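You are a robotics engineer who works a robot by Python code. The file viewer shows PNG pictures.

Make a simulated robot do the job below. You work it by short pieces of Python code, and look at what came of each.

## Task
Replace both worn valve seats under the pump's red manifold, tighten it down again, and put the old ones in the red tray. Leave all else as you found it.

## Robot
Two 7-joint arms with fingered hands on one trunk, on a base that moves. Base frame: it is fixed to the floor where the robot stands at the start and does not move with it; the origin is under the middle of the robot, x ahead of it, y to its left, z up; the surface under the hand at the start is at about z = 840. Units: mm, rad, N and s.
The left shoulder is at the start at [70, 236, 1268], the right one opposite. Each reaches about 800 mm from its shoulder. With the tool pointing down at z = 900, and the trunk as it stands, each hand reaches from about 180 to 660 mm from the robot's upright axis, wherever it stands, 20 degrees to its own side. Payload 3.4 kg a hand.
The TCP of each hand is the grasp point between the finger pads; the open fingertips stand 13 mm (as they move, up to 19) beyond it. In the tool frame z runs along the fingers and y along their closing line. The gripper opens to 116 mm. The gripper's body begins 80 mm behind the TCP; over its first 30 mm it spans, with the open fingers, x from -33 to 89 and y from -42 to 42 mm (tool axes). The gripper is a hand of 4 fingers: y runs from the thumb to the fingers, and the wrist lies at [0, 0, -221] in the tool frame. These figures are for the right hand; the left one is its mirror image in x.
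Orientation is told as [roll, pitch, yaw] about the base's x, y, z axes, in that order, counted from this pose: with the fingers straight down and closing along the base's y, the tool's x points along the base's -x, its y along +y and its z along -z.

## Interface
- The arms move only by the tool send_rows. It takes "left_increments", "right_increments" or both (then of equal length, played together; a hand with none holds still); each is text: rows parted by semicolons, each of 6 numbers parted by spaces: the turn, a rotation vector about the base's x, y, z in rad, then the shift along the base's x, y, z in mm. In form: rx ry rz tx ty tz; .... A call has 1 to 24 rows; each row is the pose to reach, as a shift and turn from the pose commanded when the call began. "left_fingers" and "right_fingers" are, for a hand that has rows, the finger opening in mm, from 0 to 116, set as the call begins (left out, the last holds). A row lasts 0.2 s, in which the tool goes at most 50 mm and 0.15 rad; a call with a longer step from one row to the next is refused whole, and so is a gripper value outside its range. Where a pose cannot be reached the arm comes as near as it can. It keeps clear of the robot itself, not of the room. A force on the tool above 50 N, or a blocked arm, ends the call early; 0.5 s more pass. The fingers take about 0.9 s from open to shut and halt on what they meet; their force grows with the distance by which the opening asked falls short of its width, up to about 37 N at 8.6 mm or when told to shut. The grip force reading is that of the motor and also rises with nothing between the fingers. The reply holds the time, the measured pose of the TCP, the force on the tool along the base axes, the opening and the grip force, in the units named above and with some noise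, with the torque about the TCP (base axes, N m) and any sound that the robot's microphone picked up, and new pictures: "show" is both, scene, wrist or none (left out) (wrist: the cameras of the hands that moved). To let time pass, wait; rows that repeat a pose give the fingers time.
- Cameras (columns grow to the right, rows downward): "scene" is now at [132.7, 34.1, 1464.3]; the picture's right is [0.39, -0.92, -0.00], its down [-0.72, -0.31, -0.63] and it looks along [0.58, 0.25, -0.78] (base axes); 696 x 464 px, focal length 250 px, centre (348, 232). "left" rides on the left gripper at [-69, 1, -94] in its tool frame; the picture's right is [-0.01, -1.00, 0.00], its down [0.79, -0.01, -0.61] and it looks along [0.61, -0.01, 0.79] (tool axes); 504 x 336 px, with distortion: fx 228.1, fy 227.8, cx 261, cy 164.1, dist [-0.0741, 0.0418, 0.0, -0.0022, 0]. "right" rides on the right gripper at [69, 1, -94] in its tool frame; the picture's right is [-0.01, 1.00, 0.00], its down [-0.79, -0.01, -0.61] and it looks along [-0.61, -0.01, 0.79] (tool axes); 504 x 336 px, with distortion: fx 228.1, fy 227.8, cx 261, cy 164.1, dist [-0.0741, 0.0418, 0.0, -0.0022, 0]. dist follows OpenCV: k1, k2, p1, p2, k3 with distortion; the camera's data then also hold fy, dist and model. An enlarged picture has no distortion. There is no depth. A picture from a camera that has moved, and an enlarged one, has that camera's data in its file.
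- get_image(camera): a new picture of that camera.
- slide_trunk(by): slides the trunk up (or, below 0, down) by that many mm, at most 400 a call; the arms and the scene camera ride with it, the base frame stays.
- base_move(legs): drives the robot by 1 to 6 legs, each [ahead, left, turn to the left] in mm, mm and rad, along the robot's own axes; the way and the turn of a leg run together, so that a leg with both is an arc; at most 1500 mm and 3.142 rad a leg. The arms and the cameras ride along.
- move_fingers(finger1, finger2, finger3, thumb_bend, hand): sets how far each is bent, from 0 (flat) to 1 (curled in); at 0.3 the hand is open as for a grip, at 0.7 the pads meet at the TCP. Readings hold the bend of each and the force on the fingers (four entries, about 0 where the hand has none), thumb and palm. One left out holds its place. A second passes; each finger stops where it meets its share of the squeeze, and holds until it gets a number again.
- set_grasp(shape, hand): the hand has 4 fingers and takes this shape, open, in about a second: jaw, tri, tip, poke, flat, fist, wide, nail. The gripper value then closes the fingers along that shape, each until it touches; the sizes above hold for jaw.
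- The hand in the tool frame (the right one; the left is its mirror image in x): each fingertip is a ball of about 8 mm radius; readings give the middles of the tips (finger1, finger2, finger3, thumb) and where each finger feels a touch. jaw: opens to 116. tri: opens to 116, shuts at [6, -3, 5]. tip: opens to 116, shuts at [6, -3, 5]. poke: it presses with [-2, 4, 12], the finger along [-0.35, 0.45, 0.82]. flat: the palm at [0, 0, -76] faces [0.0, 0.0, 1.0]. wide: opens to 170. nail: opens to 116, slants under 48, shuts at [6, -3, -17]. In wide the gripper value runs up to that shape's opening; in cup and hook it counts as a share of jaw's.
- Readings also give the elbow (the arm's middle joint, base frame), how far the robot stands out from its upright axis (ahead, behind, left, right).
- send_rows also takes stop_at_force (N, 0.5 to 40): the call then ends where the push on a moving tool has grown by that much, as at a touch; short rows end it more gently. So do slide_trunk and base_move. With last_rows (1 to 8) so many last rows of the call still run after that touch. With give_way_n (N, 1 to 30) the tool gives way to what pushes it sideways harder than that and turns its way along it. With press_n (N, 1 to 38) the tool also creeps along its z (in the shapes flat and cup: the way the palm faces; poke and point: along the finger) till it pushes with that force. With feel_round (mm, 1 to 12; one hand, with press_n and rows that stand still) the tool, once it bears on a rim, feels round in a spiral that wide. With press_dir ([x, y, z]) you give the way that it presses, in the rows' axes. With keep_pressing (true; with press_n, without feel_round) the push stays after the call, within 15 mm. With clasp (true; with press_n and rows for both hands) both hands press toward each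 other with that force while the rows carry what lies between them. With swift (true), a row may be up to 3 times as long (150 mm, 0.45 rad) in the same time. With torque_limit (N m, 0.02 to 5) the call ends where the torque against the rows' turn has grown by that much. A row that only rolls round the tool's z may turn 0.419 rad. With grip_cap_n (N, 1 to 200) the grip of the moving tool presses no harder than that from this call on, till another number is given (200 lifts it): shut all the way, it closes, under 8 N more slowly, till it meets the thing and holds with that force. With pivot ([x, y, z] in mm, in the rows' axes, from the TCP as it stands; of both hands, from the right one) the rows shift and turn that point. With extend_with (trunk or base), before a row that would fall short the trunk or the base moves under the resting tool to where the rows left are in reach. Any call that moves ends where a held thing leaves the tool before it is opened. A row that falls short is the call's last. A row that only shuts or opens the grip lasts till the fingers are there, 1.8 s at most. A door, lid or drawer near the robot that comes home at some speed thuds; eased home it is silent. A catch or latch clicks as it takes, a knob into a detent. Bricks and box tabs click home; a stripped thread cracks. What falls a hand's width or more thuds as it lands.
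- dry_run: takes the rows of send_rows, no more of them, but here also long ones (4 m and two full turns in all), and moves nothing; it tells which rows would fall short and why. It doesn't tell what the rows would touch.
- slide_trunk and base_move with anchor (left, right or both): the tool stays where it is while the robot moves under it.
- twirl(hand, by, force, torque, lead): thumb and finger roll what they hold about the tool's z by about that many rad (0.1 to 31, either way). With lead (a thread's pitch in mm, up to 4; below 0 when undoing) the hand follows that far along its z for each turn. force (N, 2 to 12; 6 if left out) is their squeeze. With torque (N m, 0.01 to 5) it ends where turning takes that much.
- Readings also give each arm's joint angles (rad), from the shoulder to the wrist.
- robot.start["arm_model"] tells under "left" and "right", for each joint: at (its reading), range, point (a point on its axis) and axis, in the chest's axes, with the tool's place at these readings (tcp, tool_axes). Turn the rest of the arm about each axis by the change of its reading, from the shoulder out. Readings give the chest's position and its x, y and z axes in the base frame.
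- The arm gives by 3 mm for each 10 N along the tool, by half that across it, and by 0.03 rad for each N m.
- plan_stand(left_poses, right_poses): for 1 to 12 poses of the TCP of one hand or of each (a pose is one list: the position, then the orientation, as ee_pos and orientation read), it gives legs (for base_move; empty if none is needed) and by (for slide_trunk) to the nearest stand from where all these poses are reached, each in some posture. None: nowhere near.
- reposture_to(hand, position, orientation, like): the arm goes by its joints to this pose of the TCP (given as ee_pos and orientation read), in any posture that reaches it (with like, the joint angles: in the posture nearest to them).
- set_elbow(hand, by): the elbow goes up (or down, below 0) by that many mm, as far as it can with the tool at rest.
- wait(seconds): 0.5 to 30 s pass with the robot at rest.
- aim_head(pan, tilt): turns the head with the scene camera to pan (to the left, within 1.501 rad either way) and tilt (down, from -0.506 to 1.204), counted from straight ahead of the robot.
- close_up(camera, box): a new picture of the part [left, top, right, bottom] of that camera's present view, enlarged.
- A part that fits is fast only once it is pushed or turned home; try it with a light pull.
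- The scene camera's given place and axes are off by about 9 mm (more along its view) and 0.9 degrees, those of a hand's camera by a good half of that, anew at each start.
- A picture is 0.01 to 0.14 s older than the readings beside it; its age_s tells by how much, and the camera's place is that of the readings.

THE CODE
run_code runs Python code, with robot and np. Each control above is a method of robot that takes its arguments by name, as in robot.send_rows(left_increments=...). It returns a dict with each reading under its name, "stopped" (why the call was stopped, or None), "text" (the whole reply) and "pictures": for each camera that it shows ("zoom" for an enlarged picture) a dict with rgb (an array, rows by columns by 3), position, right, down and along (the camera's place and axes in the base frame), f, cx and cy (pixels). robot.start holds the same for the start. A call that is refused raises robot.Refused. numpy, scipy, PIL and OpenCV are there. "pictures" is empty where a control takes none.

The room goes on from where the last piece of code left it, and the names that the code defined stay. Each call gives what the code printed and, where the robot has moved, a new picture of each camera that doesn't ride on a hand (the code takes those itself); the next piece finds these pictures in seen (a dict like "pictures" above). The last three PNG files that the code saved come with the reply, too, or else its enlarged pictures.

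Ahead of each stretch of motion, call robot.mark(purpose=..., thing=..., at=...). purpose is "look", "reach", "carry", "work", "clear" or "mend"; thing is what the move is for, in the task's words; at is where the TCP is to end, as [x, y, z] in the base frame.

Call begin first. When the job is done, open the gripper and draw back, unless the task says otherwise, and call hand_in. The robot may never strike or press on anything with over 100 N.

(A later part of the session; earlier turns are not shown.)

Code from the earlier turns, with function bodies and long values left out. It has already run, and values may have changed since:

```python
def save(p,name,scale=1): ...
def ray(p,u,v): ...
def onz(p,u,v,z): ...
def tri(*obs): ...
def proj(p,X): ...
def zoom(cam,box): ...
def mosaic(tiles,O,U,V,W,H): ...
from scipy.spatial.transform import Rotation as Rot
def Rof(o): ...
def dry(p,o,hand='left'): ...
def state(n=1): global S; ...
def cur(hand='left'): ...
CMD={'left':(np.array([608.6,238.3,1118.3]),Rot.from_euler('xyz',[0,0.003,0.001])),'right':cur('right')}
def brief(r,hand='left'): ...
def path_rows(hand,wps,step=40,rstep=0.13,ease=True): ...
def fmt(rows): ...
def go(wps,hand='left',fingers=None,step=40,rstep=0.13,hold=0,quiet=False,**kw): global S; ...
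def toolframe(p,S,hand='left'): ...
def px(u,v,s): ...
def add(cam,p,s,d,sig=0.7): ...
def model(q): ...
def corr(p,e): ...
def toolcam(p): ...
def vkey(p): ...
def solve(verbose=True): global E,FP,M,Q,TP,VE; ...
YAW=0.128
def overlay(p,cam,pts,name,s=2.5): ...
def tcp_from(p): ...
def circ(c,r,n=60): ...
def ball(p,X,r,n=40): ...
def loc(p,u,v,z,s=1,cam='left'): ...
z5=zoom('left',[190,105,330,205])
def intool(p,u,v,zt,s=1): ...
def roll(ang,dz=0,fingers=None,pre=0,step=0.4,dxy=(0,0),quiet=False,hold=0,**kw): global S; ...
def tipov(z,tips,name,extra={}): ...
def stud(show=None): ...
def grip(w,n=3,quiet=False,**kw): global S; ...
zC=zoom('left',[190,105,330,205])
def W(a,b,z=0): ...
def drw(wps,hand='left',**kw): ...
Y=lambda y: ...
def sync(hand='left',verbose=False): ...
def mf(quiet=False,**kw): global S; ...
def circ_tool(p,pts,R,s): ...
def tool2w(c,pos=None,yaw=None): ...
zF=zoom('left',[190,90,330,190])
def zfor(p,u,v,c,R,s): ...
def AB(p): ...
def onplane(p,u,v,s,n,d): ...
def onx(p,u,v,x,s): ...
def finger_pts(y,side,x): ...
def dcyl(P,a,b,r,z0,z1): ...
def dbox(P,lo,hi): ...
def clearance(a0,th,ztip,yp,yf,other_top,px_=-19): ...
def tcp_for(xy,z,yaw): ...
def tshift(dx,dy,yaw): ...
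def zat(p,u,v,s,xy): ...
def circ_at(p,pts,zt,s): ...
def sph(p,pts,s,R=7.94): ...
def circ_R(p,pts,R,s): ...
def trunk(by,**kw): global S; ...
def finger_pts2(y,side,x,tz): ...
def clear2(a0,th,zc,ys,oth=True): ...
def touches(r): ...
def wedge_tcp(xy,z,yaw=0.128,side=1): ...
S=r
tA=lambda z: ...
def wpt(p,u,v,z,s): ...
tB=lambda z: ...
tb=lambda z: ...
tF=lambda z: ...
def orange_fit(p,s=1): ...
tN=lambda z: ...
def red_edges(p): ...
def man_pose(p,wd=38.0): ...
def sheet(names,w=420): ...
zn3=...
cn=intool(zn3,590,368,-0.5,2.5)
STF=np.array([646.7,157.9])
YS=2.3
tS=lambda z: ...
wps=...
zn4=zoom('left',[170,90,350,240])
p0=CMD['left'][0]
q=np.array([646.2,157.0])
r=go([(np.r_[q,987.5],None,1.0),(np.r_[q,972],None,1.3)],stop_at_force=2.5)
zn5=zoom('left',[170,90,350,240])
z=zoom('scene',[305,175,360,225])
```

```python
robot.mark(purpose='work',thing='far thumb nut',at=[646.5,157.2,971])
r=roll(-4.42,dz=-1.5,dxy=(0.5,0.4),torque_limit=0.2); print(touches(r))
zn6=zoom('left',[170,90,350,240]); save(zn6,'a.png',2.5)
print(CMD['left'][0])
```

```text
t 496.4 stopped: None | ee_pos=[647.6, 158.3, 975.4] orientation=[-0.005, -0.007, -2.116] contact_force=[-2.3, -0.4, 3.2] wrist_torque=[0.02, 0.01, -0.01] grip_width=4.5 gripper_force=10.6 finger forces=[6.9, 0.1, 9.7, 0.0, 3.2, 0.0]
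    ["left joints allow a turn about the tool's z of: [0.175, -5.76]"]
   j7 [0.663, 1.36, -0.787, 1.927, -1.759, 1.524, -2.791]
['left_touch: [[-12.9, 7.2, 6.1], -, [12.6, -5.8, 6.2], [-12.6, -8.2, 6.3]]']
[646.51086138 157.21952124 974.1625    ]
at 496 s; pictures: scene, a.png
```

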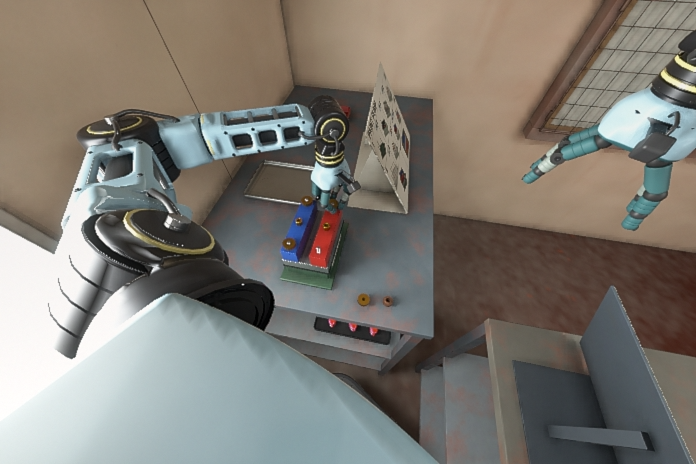

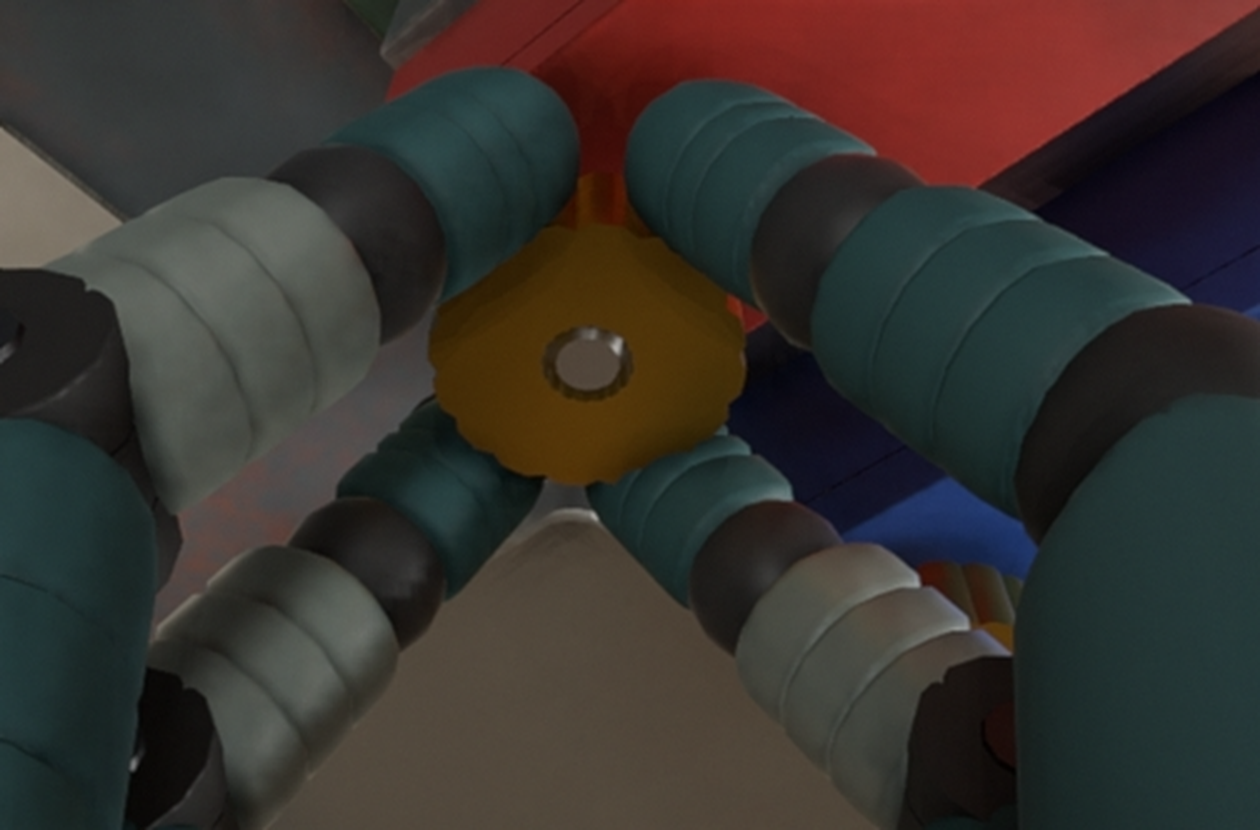

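```python
def stroke(ang,dz,lim,w=6,**kw):
    r=roll(ang,dz=0,fingers=24,pre=1,quiet=True)
    r=roll(-ang,dz=dz,fingers=w,pre=1,torque_limit=lim,**kw); print('   ',touches(r))
    return r
for k in range(2):
    r=stroke(5.55,-0.7,0.2)
    if r['stopped']: break
zn6=zoom('left',[170,90,350,240]); save(zn6,'a.png',2.5)
print(CMD['left'][0])
```

```text
t 505.2 stopped: None | ee_pos=[648.3, 157.7, 973.6] orientation=[-0.006, -0.003, -2.123] contact_force=[-1.3, -0.7, -0.8] wrist_torque=[0.0, -0.01, 0.06] grip_width=6.2 gripper_force=1.3 finger forces=[1.7, 3.3, 1.6, 0.0, 4.4, 0.0]
    ["left joints allow a turn about the tool's z of: [0.175, -5.76]"]
   j7 [0.648, 1.353, -0.778, 1.925, -1.772, 1.524, -2.794]
    ['left_touch: [[-12.2, 7.1, 3.8], [13.2, 6.9, 3.8], [12.2, -6.2, 3.9], [-13.0, -8.3, 3.9]]']
t 513.7 stopped: None | ee_pos=[647.2, 157.3, 972.5] orientation=[-0.004, 0.0, -2.118] contact_force=[0.1, 1.1, 0.3] wrist_torque=[-0.02, -0.01, 0.03] grip_width=6.2 gripper_force=3.1 finger forces=[2.5, 4.8, 2.8, 0.1, 4.2, 0.0]
    ["left joints allow a turn about the tool's z of: [0.175, -5.76]"]
   j7 [0.663, 1.356, -0.789, 1.93, -1.768, 1.527, -2.786]
    ['left_touch: [[-12.7, 5.5, 4.4], [13.0, 5.8, 4.4], [12.2, -5.9, 3.9], [-12.9, -8.4, 3.9]]']
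[646.51086138 157.21952124 972.7625    ]
at 514 s; pictures: scene, a.png
```

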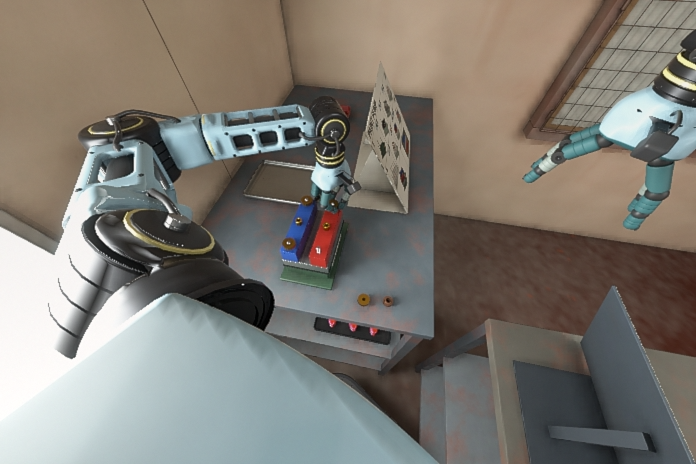

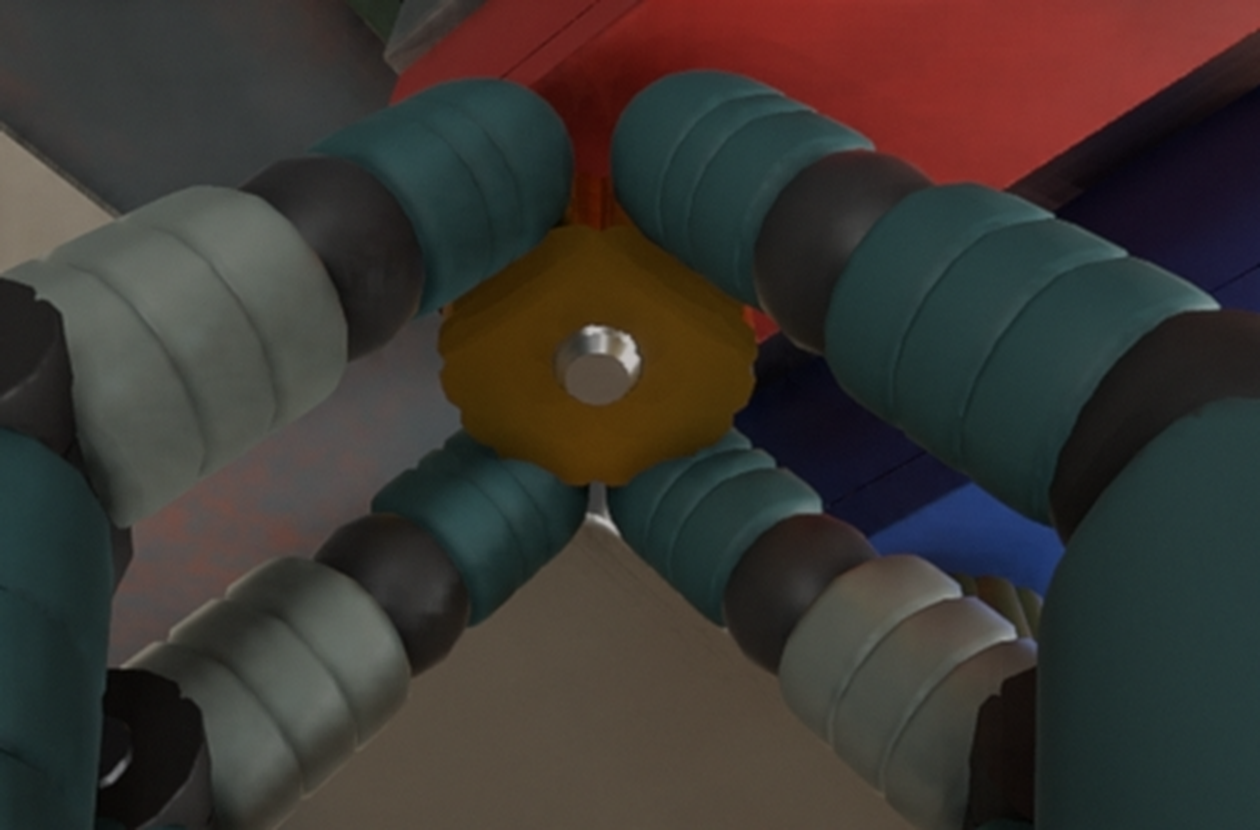

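```python
r=stroke(5.55,-0.5,0.15)
if not r['stopped']:
    r=roll(5.55,dz=0,fingers=24,pre=1,quiet=True)
    y0=S['left_orientation'][2]
    r=roll(-5.5,dz=-0.2,fingers=0,pre=1,step=0.25,torque_limit=0.14); print(touches(r)); print('turned',(y0-S['left_orientation'][2])%(2*np.pi))
zn6=zoom('left',[170,90,350,240]); save(zn6,'a.png',2.5)
print(CMD['left'][0])
```

```text
t 522.1 stopped: None | ee_pos=[646.1, 157.5, 972.4] orientation=[-0.004, -0.003, -2.116] contact_force=[0.7, -1.7, -0.4] wrist_torque=[-0.03, -0.02, -0.01] grip_width=3.2 gripper_force=0.5 finger forces=[0.9, 2.3, 3.0, 0.0, 5.1, 0.0]
    ["left joints allow a turn about the tool's z of: [0.175, -5.76]"]
   j7 [0.642, 1.354, -0.777, 1.929, -1.775, 1.518, -2.786]
    ['left_touch: [[-13.4, 6.8, 4.3], [13.5, 4.9, 4.3], [12.6, -6.7, 3.9], [-13.6, -7.0, 3.9]]']
t 532.3 stopped: None | ee_pos=[648.9, 157.4, 971.1] orientation=[-0.007, -0.004, -2.072] contact_force=[5.0, -2.3, 0.5] wrist_torque=[-0.05, -0.01, 0.12] grip_width=0.5 gripper_force=37.4 finger forces=[0.1, 0.0, 0.0, 0.0, 0.0, 0.1]
    ["left joints allow a turn about the tool's z of: [0.175, -5.76]"]
   j7 [0.658, 1.353, -0.785, 1.927, -1.77, 1.525, -2.742]
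[]
turned 5.505185307179586
[646.51086138 157.21952124 972.0625    ]
at 532 s; pictures: scene, a.png
```

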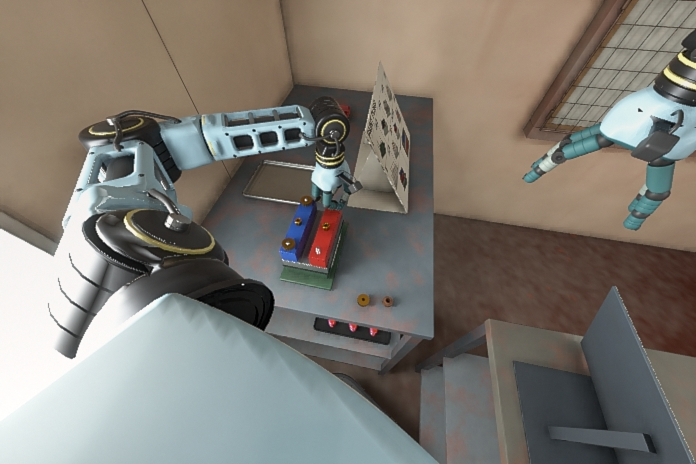

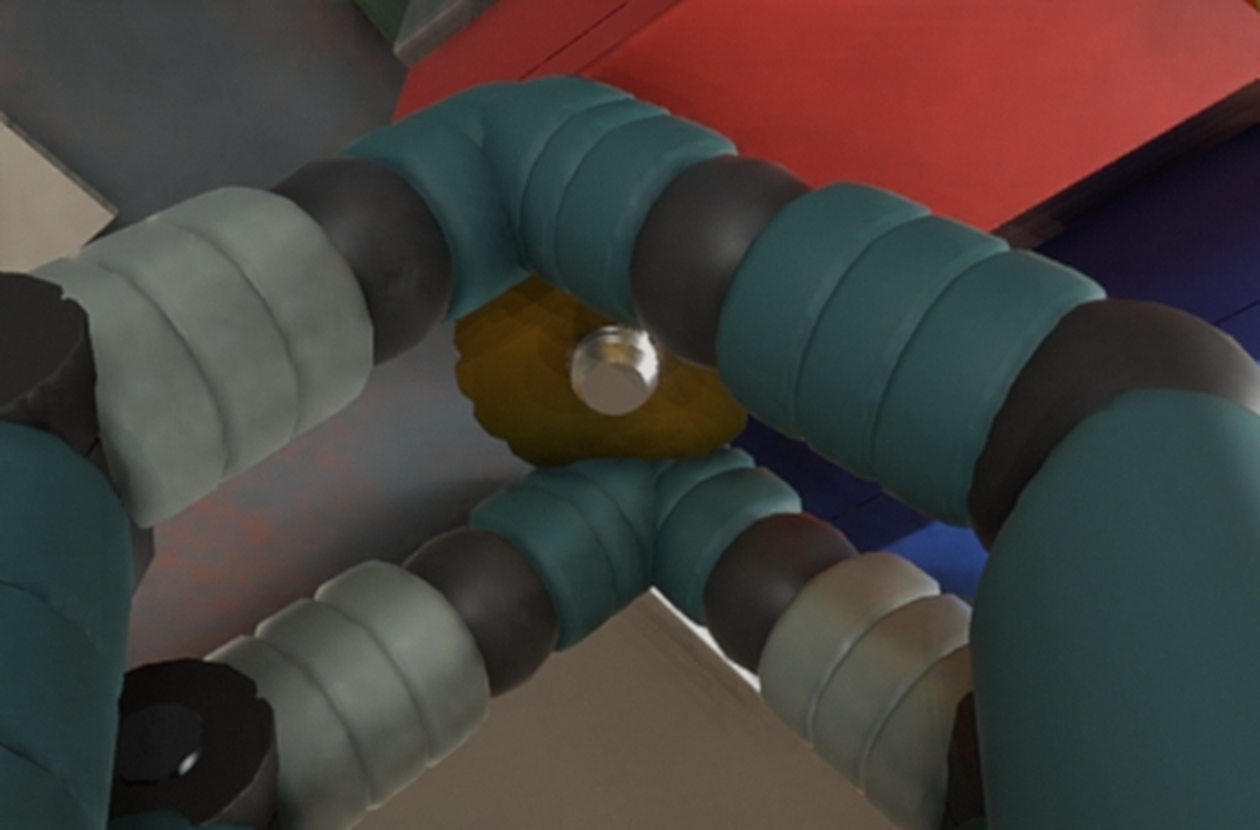

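```python
r=roll(1.4,dz=0.6,fingers=24,pre=1,quiet=True); print(r['left_wrist_torque'],r['left_ee_pos'])
zt0=zoom('left',[215,120,305,185]); save(zt0,'a.png',2)
r=mf(finger1=0.705,finger2=0.705,finger3=0.705,thumb_bend=0.705)
y0=S['left_orientation'][2]
r=roll(-1.3,step=0.08,torque_limit=0.22); print(touches(r),r['left_fingertips']); print('turned',(y0-S['left_orientation'][2])%(2*np.pi))
zt1=zoom('left',[215,120,305,185]); save(zt1,'b.png',2)
```

```text
[0.01, 0.01, 0.0] [647.3, 158.3, 973.1]
t 536.3 stopped: None | ee_pos=[647.4, 158.3, 971.5] orientation=[-0.01, 0.001, -0.673] contact_force=[-0.6, -0.8, 0.0] wrist_torque=[-0.01, 0.03, 0.04] grip_width=0.1 gripper_force=15.2 finger forces=[5.0, 7.0, 8.7, 0.0, 9.1, 0.1]
    [[-18.6, 7.0, 5.1], [18.6, 7.7, 5.3], [19.3, -7.8, 4.6], [-18.0, -7.7, 4.5]] [0.7, 0.7, 0.7, 0.71] ['left_touch: [[-12.5, 5.1, 4.3], [13.9, 4.7, 5.5], [14.8, -5.7, 5.2], [-13.2, -6.0, 4.2]]']
t 540.3 stopped: None | ee_pos=[646.8, 157.2, 971.8] orientation=[-0.007, -0.004, -1.967] contact_force=[-2.1, 1.2, 0.3] wrist_torque=[0.06, -0.02, -0.03] grip_width=0.1 gripper_force=3.9 finger forces=[0.0, 2.0, 5.4, 0.0, 0.0, 0.0]
    ["left joints allow a turn about the tool's z of: [0.349, -5.585]"]
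   j7 [0.642, 1.354, -0.768, 1.93, -1.768, 1.529, -2.637]
['left_touch: [-, [12.8, 8.6, 6.1], [12.5, -6.5, 5.8], -]'] [[-19.7, 12.2, 4.0], [18.6, 10.1, 4.7], [19.2, -8.7, 5.9], [-20.6, 0.6, 2.4]]
turned 1.294
at 540 s; pictures: scene, a.png, b.png
```

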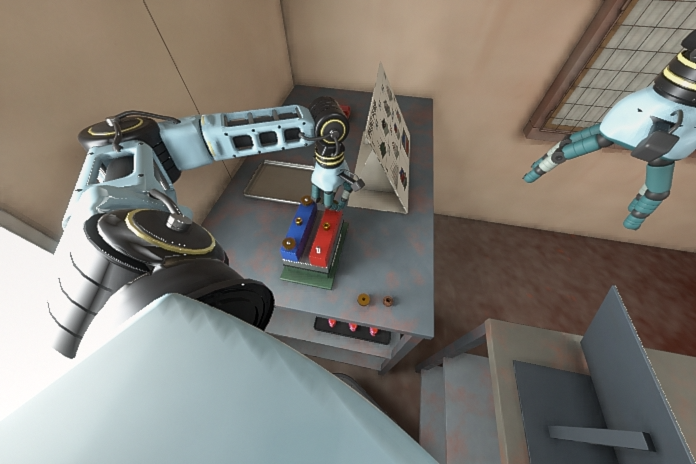

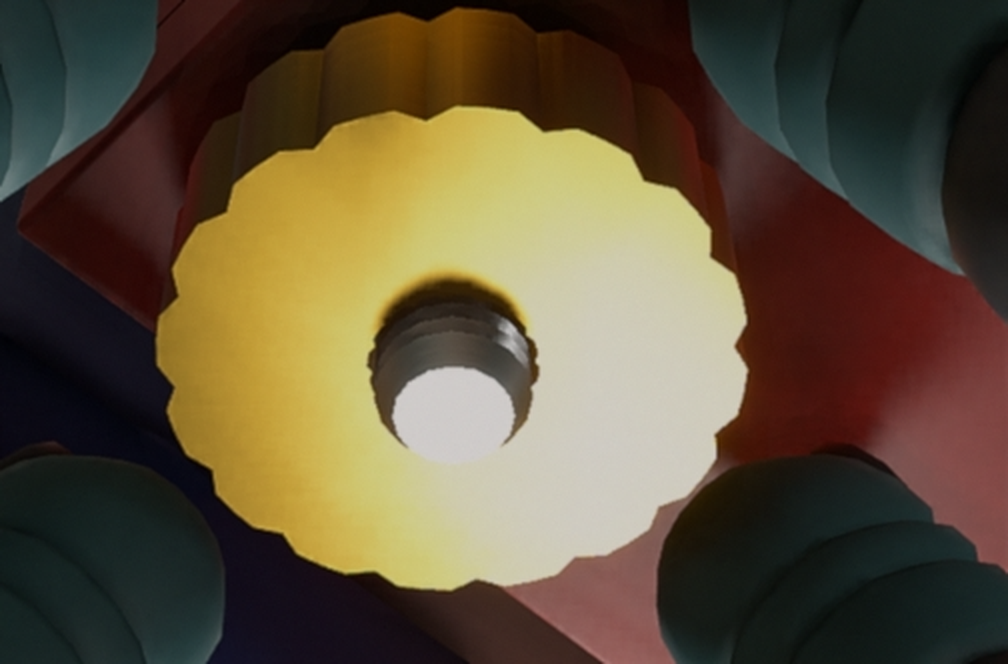

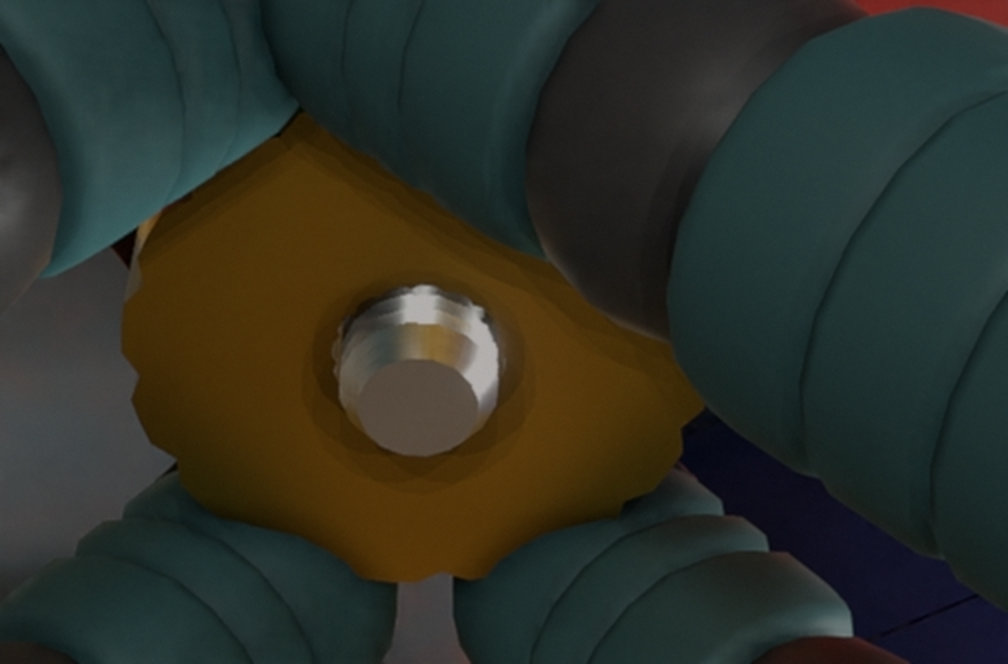

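```python
save(zF,'a.png',2); save(z5,'b.png',2); save(zC,'c.png',2)
for z in (zF,z5,zC,zt0): print(z['f'],z['cx'],z['cy'],np.round(z['position'],1),np.round(z['along'],3))
```

```text
746.0 254.6 246.2 [ 606.6  103.5 1081.9] [ 0.344  0.497 -0.796]
747.2 254.6 196.2 [ 579.9  149.6 1061.9] [-0.6   -0.086 -0.795]
747.2 254.6 196.2 [ 454.9   99.5 1065.6] [ 0.49   0.355 -0.796]
1155.9 256.7 225.2 [ 702.6  116.  1065.4] [-0.483  0.366 -0.795]
at 540 s; pictures: a.png, b.png, c.png
```

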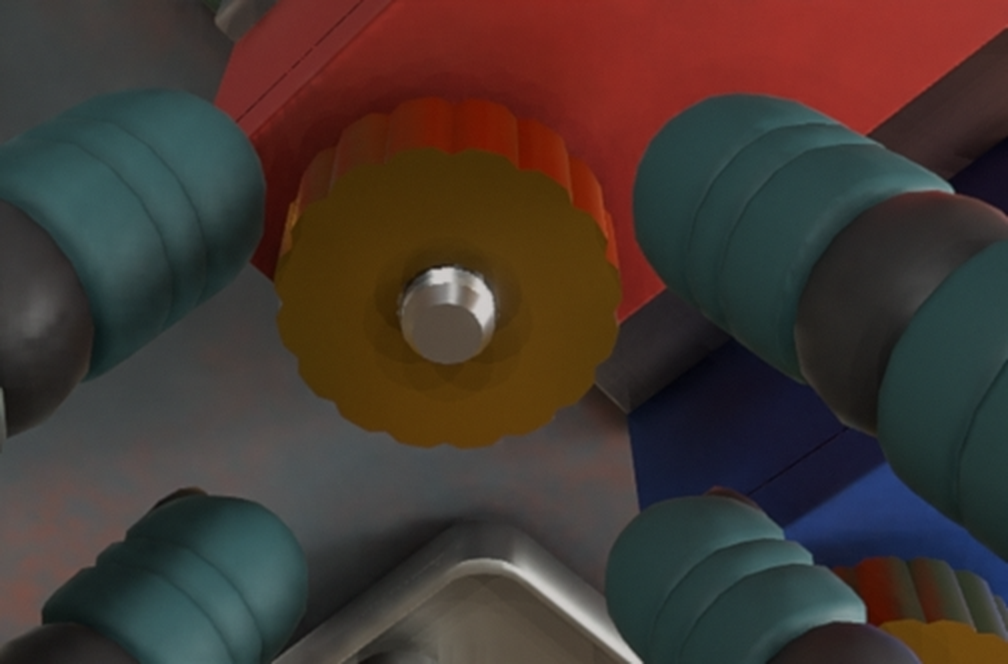

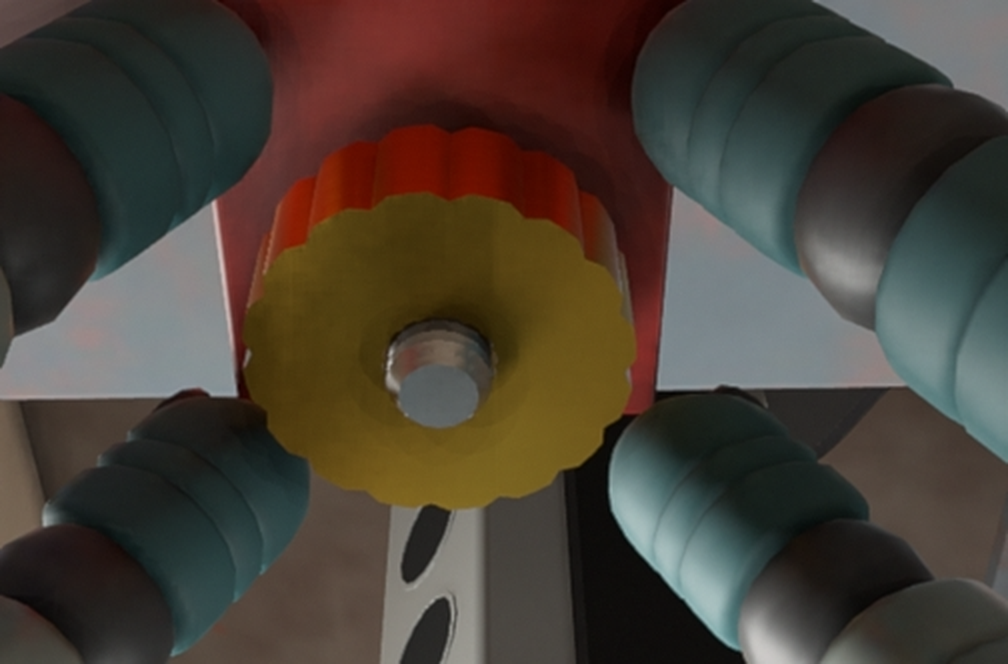

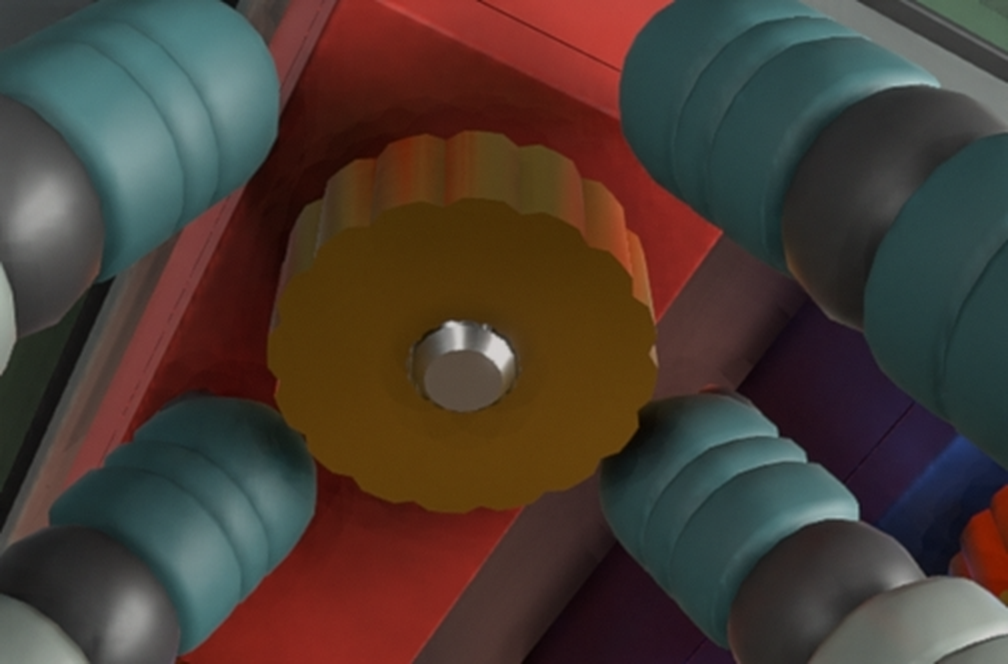

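```python
def protr(p,s,outl,top,R=15.25):
    c=circ_R(p,outl,R,s); zs=np.linspace(c[2]-8,c[2]+3,221)
    e=[abs(intool(p,*top,z,s)[0]-c[0]) for z in zs]; return round(c[2]-zs[int(np.argmin(e))],2),c.round(1)
print('far orig',protr(zF,2,[(276,305),(621,300),(455,149),(450,448)],(446,335)))
print('near orig',protr(z5,2,[(244,345),(638,345),(440,192),(440,509)],(440,397)))
print('far now',protr(zt0,2,[(156,345),(749,345),(455,105),(450,591)],(453,414)))
```

```text
far orig (np.float64(4.3), array([-1.3,  1.3, 18.5]))
near orig (np.float64(4.2), array([-0.3,  1.4, -3. ]))
far now (np.float64(3.95), array([-0.1, -0.8,  0.5]))
at 540 s; pictures: none, as the robot has not moved
```

```python
def roll_to(yaw1,pos1,fingers,pre=1,step=0.145):
    global S
    p,rr=CMD['left']; yaw0=YAW; ang=yaw1-yaw0
    n=int(np.ceil(abs(ang)/step))
    rows=[[0]*6]*pre+[[0,0,ang*i/n,*((pos1-p)*i/n)] for i in range(1,n+1)]
    r=robot.send_rows(left_increments=fmt(rows),left_fingers=fingers); S=r
    CMD['left']=(np.array(pos1,float),Rot.from_euler('z',ang)*rr); brief(r); return r
YAW=CMD['left'][1].as_euler('xyz')[2]; print(YAW)
NF=np.array([646.7,157.4])
y1=-0.35
t=np.r_[NF,972.6]-Rof([0,0,y1])@np.array([19,0,0])
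r=roll_to(y1,t,40)
zt2=zoom('left',[205,130,325,220]); save(zt2,'a.png',2)
```

```text
-1.9700000000000009
t 544.4 stopped: None | ee_pos=[665.7, 152.0, 973.3] orientation=[-0.006, -0.001, -0.344] contact_force=[-0.2, -0.7, 0.2] wrist_torque=[-0.01, -0.02, -0.02] grip_width=40.5 gripper_force=0.1 finger forces=[0.1, 0.0, 0.1, 0.0, 0.0, 0.0]
    ["left joints allow a turn about the tool's z of: [1.92, -4.189]"]
at 544 s; pictures: scene, a.png
```

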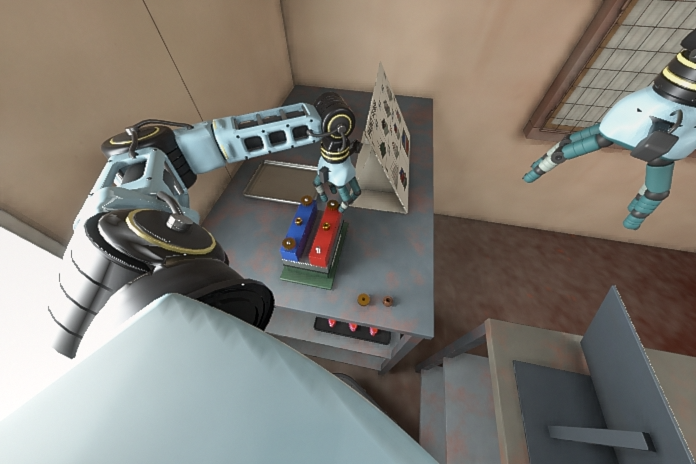

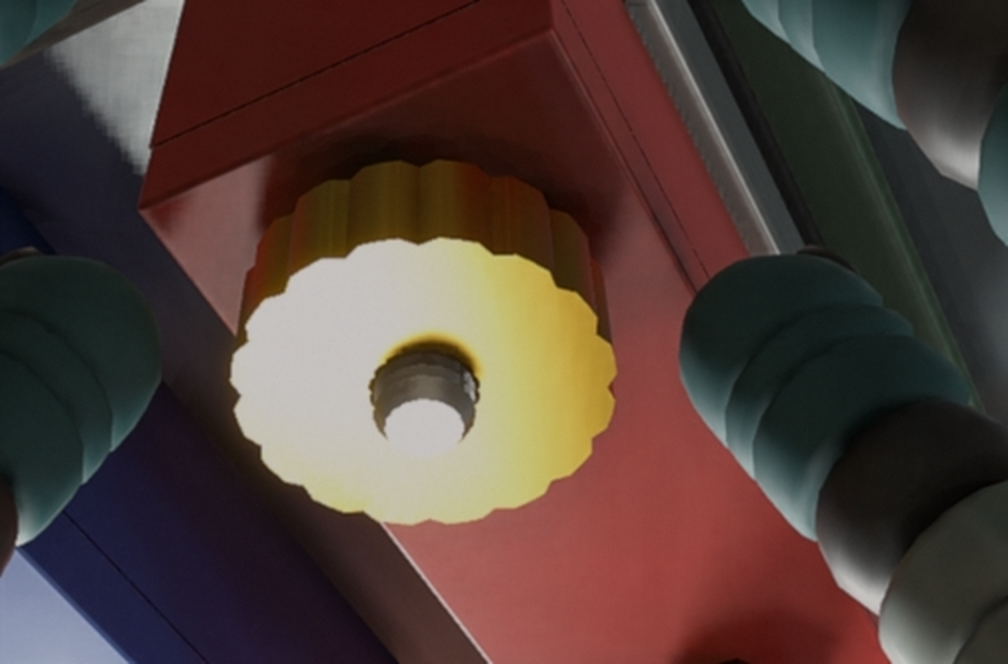

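```python
pr=protr(zt2,2,[(230,380),(617,385),(395,238),(445,237),(405,525),(455,523)],(424,429)); print(pr)
cN=pr[1]
def notch_phase(p,s,c,pts):
    out=[]
    for u,v in pts:
        q=tool2w(intool(p,u,v,c[2],s))-tool2w(c); out.append(np.degrees(np.arctan2(q[1],q[0]))%20)
    return np.round(out,1)
print(notch_phase(zt2,2,cN,[(420,245),(347,256),(492,254),(552,283),(288,288),(430,519)]))
if abs(cN[0]-19)>1.3:
    r=go([(CMD['left'][0]+Rof([0,0,y1])@np.array([cN[0]-19,0,0]),None,2)],hold=1)
r=grip(22,n=4)
```

```text
(np.float64(4.25), array([19.3, -0.2,  0.5]))
[ 0.7  2.4 19.6 18.8  4.   1.8]
t 546.4 stopped: None | ee_pos=[665.8, 151.6, 973.8] orientation=[-0.007, 0.0, -0.344] contact_force=[0.6, -0.9, 1.7] wrist_torque=[-0.04, 0.02, 0.05] grip_width=21.7 gripper_force=0.2 finger forces=[0.1, 2.2, 2.6, 0.1, 0.1, 0.0]
    ["left joints allow a turn about the tool's z of: [1.92, -4.189]"]
    [[-19.5, 19.9, 3.3], [19.9, 21.1, 4.9], [19.2, -20.8, 6.0], [-18.3, -18.8, 5.6]] ['left_touch: [-, [17.5, 14.9, 5.0], [19.3, -14.8, 5.2], -]']
at 546 s; pictures: scene
```

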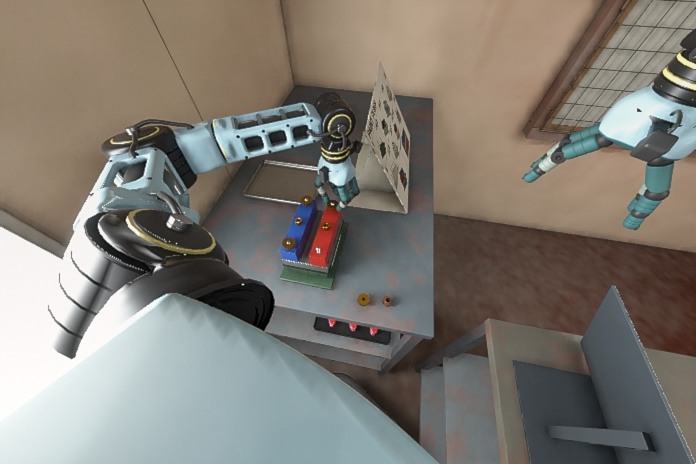

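```python
r=grip(13,n=3)
zt3=zoom('left',[205,130,325,220]); save(zt3,'a.png',2)
```

```text
t 550.2 stopped: None | ee_pos=[665.8, 151.9, 973.1] orientation=[-0.006, -0.003, -0.343] contact_force=[0.3, 0.3, 0.0] wrist_torque=[-0.03, 0.0, 0.0] grip_width=17.0 gripper_force=17.1 finger forces=[0.1, 17.2, 17.2, 0.0, 0.0, 0.1]
    ["left joints allow a turn about the tool's z of: [1.92, -4.189]"]
    [[-19.5, 4.5, -0.6], [18.9, 19.0, 5.1], [18.9, -20.0, 5.0], [-17.8, -6.4, 1.2]] ['left_touch: [-, [17.7, 14.2, 5.2], [18.8, -14.6, 4.7], -]']
at 550 s; pictures: scene, a.png
```

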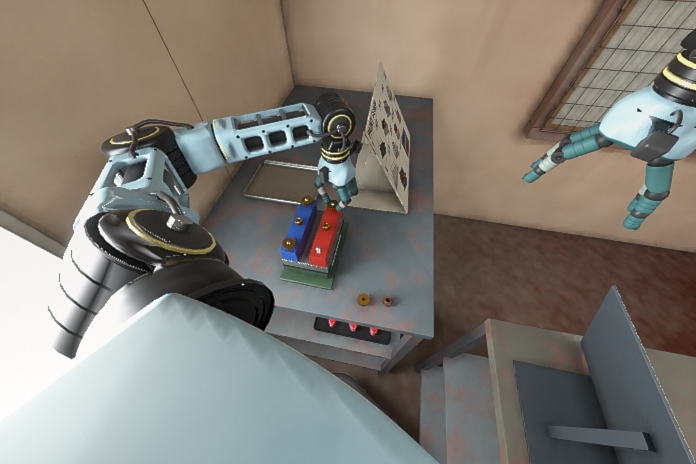

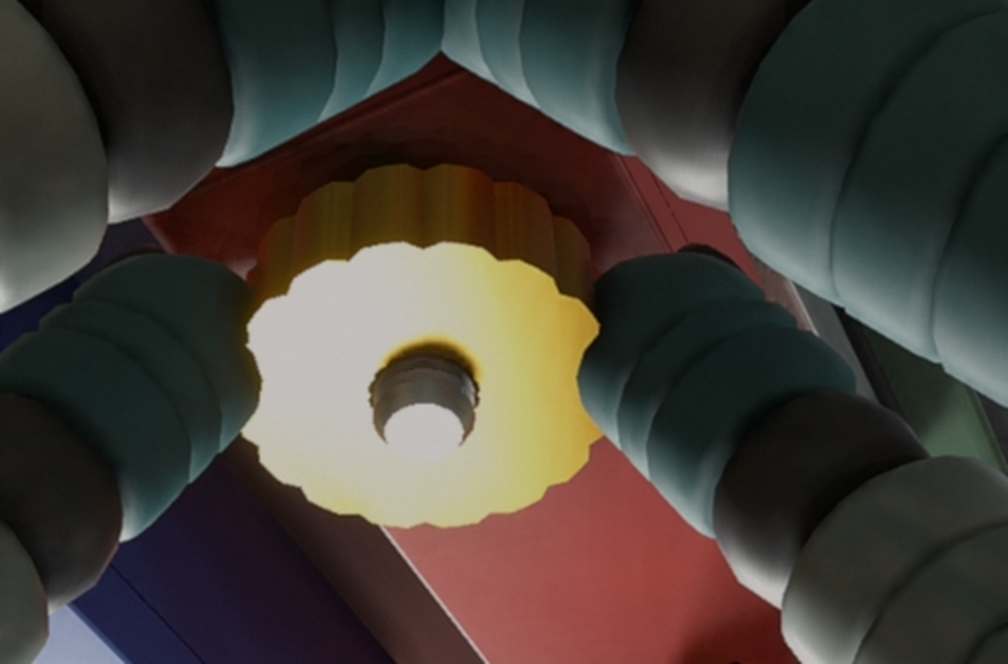

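```python
def turn_piv(ang,piv_tool,step=0.05,hold=2,**kw):
    global S
    p,rr=CMD['left']; yaw=rr.as_euler('xyz')[2]; pv=Rof([0,0,yaw])@np.array([*piv_tool,0.])
    n=int(np.ceil(abs(ang)/step-1e-9)); rows=[[0,0,ang*i/n,0,0,0] for i in range(1,n+1)]; rows+=[rows[-1]]*hold
    y0=S['left_orientation'][2]
    r=robot.send_rows(left_increments=fmt(rows),pivot=[float(x) for x in pv],**kw); S=r
    done=ang if not r['stopped'] else (r['left_orientation'][2]-y0+np.pi)%(2*np.pi)-np.pi
    Rz=Rot.from_euler('z',done); CMD['left']=(p+pv-Rz.apply(pv),Rz*rr)
    pv2=Rz.apply(pv); F=np.array(r['left_contact_force']); tq=r['left_wrist_torque'][2]-(pv2[0]*F[1]-pv2[1]*F[0])/1000
    brief(r); print('   turned',round((r['left_orientation'][2]-y0+np.pi)%(2*np.pi)-np.pi,3),'torque about nut',round(tq,3),touches(r)); return r
r=turn_piv(-0.3,(19.2,0),torque_limit=0.25)
zt4=zoom('left',[205,130,325,220]); save(zt4,'a.png',2)
```

```text
t 552.2 stopped: None | ee_pos=[663.4, 145.5, 972.7] orientation=[-0.006, -0.003, -0.646] contact_force=[5.1, -4.9, -0.8] wrist_torque=[0.01, -0.05, 0.09] grip_width=17.0 gripper_force=16.1 finger forces=[0.1, 14.8, 17.2, 0.1, 0.0, 0.1]
    ["left joints allow a turn about the tool's z of: [1.571, -4.363]"]
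   turned -0.303 torque about nut 0.074 ['left_touch: [-, [20.2, 14.9, 5.1], [20.1, -15.2, 4.6], -]']
at 552 s; pictures: scene, a.png
```

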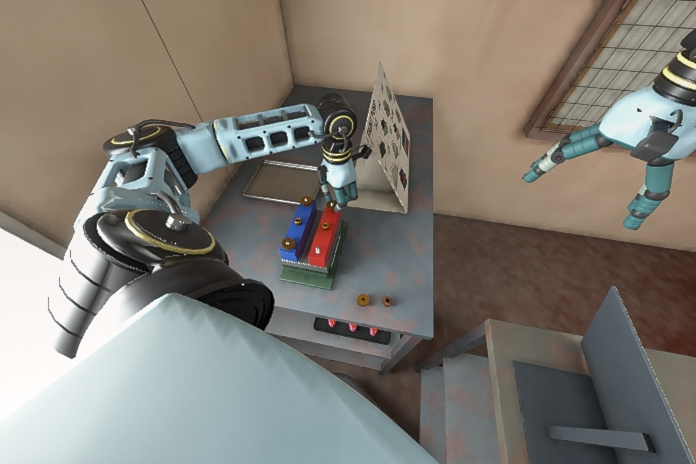

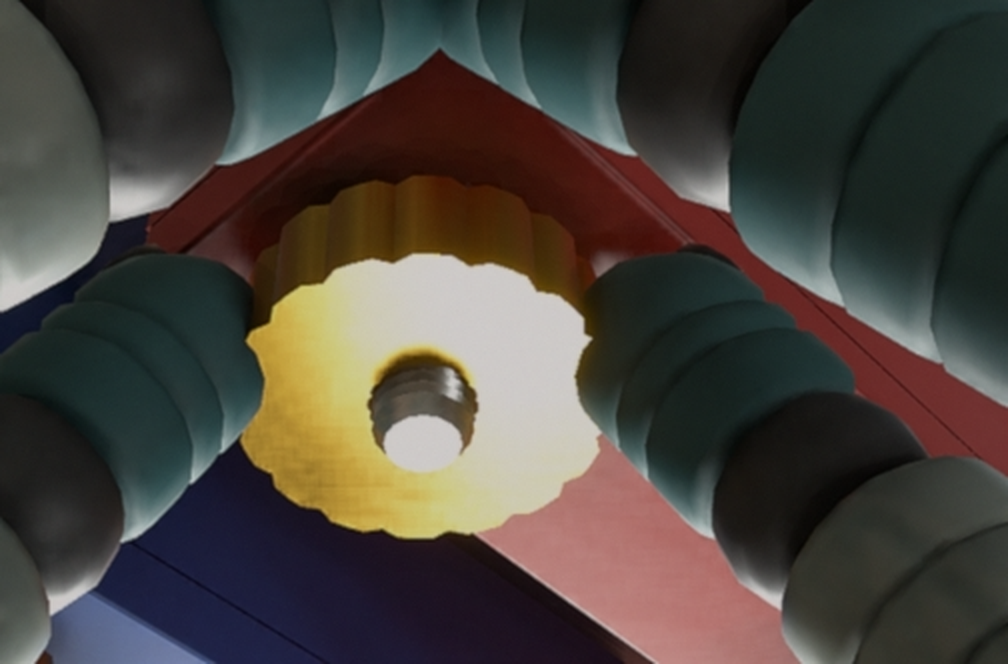

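```python
F=np.array(S['left_contact_force']); F[2]=0
r=go([(CMD['left'][0]+0.13*F,None,2)],fingers=7,hold=2); print(touches(r))
zt5=zoom('left',[205,130,325,220]); save(zt5,'a.png',2)
r=turn_piv(-0.4,(20,0),torque_limit=0.25)
zt6=zoom('left',[205,130,325,220]); save(zt6,'b.png',2)
```

```text
t 557.8 stopped: None | ee_pos=[664.4, 144.5, 971.4] orientation=[-0.006, -0.005, -0.646] contact_force=[6.8, -4.8, -0.3] wrist_torque=[0.02, -0.02, 0.05] grip_width=17.5 gripper_force=37.1 finger forces=[0.0, 32.3, 33.7, 0.1, 0.1, 0.0]
    ["left joints allow a turn about the tool's z of: [1.571, -4.363]"]
['left_touch: [-, [19.9, 14.4, 3.4], [20.4, -14.3, 4.5], -]']
t 560.6 stopped: None | ee_pos=[659.0, 136.8, 971.4] orientation=[-0.006, -0.01, -1.048] contact_force=[5.0, -8.6, -3.0] wrist_torque=[-0.08, -0.05, 0.11] grip_width=15.4 gripper_force=36.9 finger forces=[0.0, 32.2, 34.4, 0.0, 0.0, 0.0]
    ["left joints allow a turn about the tool's z of: [1.222, -4.712]"]
   turned -0.402 torque about nut 0.111 ['left_touch: [-, [19.0, 12.9, 3.2], [19.2, -14.2, 3.7], -]']
at 561 s; pictures: scene, a.png, b.png
```

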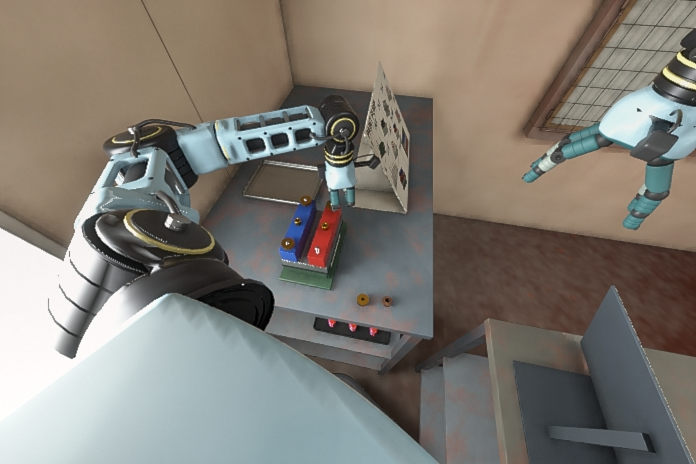

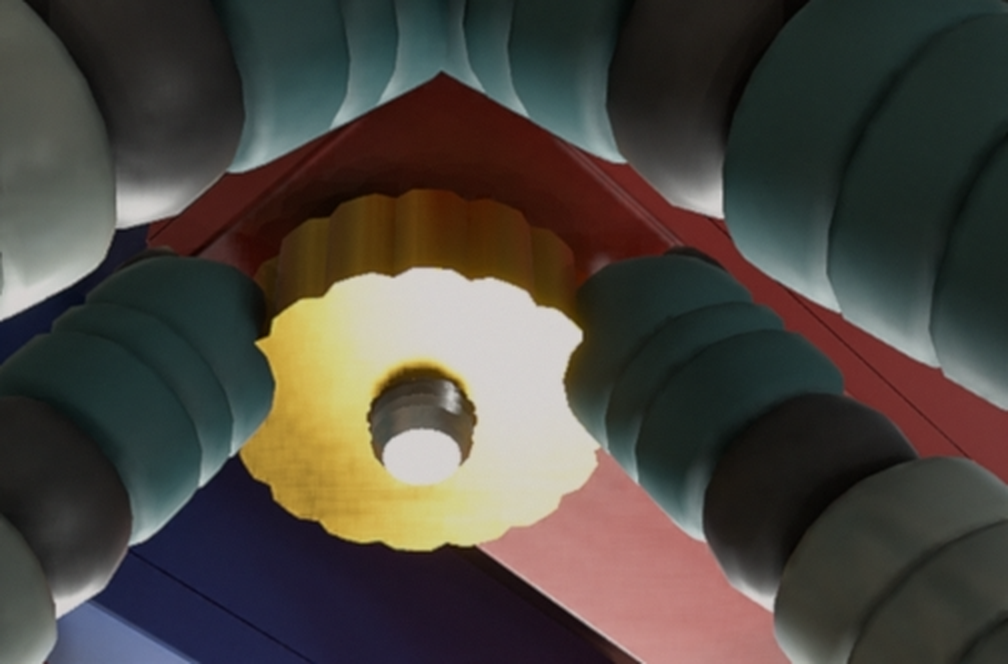

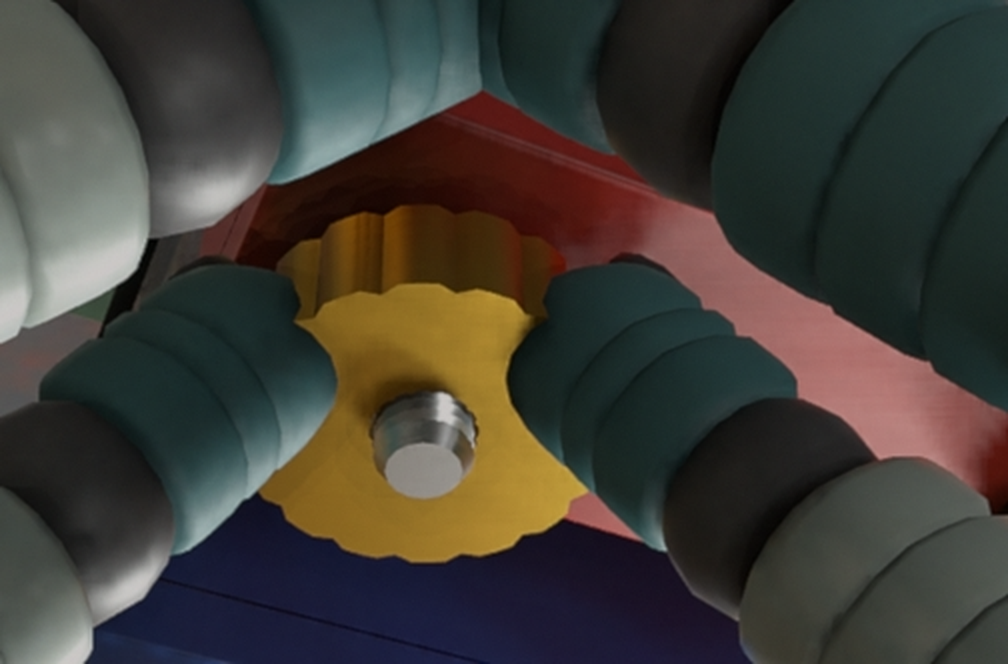

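```python
r=robot.wait(seconds=0.6); S=r; brief(r); print(r['left_fingertips'],touches(r))
zt7=zoom('left',[205,130,325,220]); save(zt7,'b.png',2)
print(protr(zt6,2,[(420,283),(435,563),(345,295),(490,294),(355,552),(510,545)],(423,471)))
```

```text
t 563.2 stopped: None | ee_pos=[658.4, 136.5, 972.2] orientation=[-0.008, -0.011, -1.048] contact_force=[6.3, -10.1, -3.1] wrist_torque=[-0.05, -0.05, 0.04] grip_width=14.6 gripper_force=33.8 finger forces=[0.1, 31.5, 32.0, 0.0, 0.0, 0.0]
[[-19.2, -1.9, -3.2], [19.9, 13.9, 2.4], [19.9, -14.2, 3.9], [-18.7, -5.4, 0.2]] ['left_touch: [-, [19.1, 13.7, 2.9], [18.6, -12.5, 2.6], -]']
(np.float64(4.25), array([22.8,  0. , -0.5]))
at 563 s; pictures: scene, b.png
```

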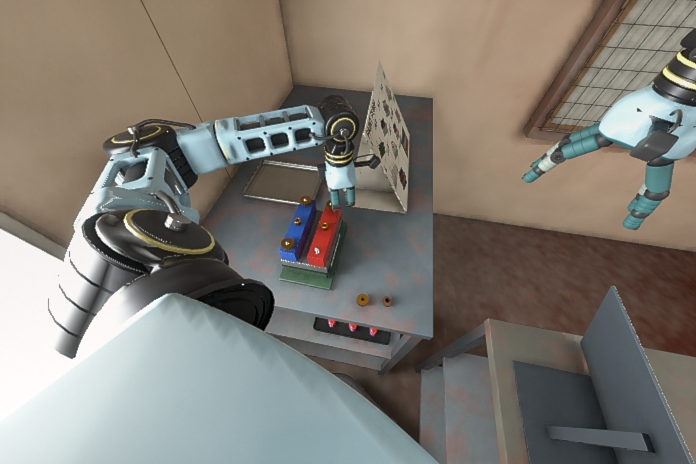

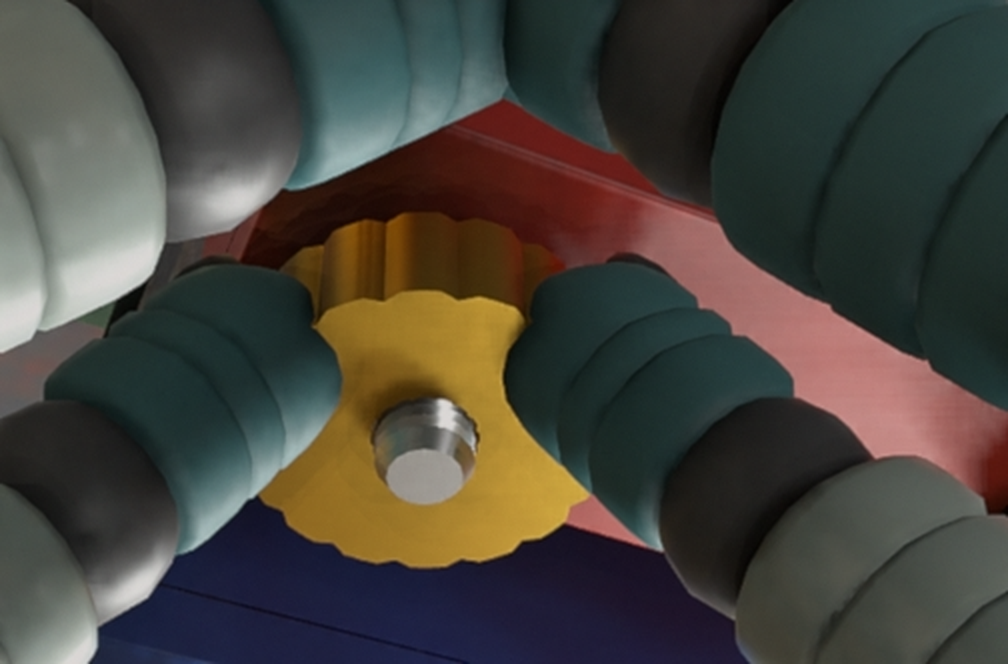

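```python
yaw=CMD['left'][1].as_euler('xyz')[2]
t=np.r_[NF+[0.2,0.5],972.6]-Rof([0,0,yaw])@np.array([19,0,0]); print(t,CMD['left'][0])
r=go([(CMD['left'][0],None,3),(t,None,3)],fingers=38,hold=1)
zt8=zoom('left',[205,130,325,220]); save(zt8,'a.png',2)
```

```text
[656.35384991 141.41895871 972.6       ] [656.48967938 139.96726417 972.6       ]
t 568.0 stopped: None | ee_pos=[656.6, 141.2, 972.9] orientation=[-0.008, -0.003, -1.049] contact_force=[-0.6, -0.6, 0.3] wrist_torque=[-0.01, -0.03, 0.01] grip_width=37.3 gripper_force=0.2 finger forces=[0.1, 0.1, 0.1, 0.0, 0.1, 0.1]
    ["left joints allow a turn about the tool's z of: [1.222, -4.887]"]
at 568 s; pictures: scene, a.png
```

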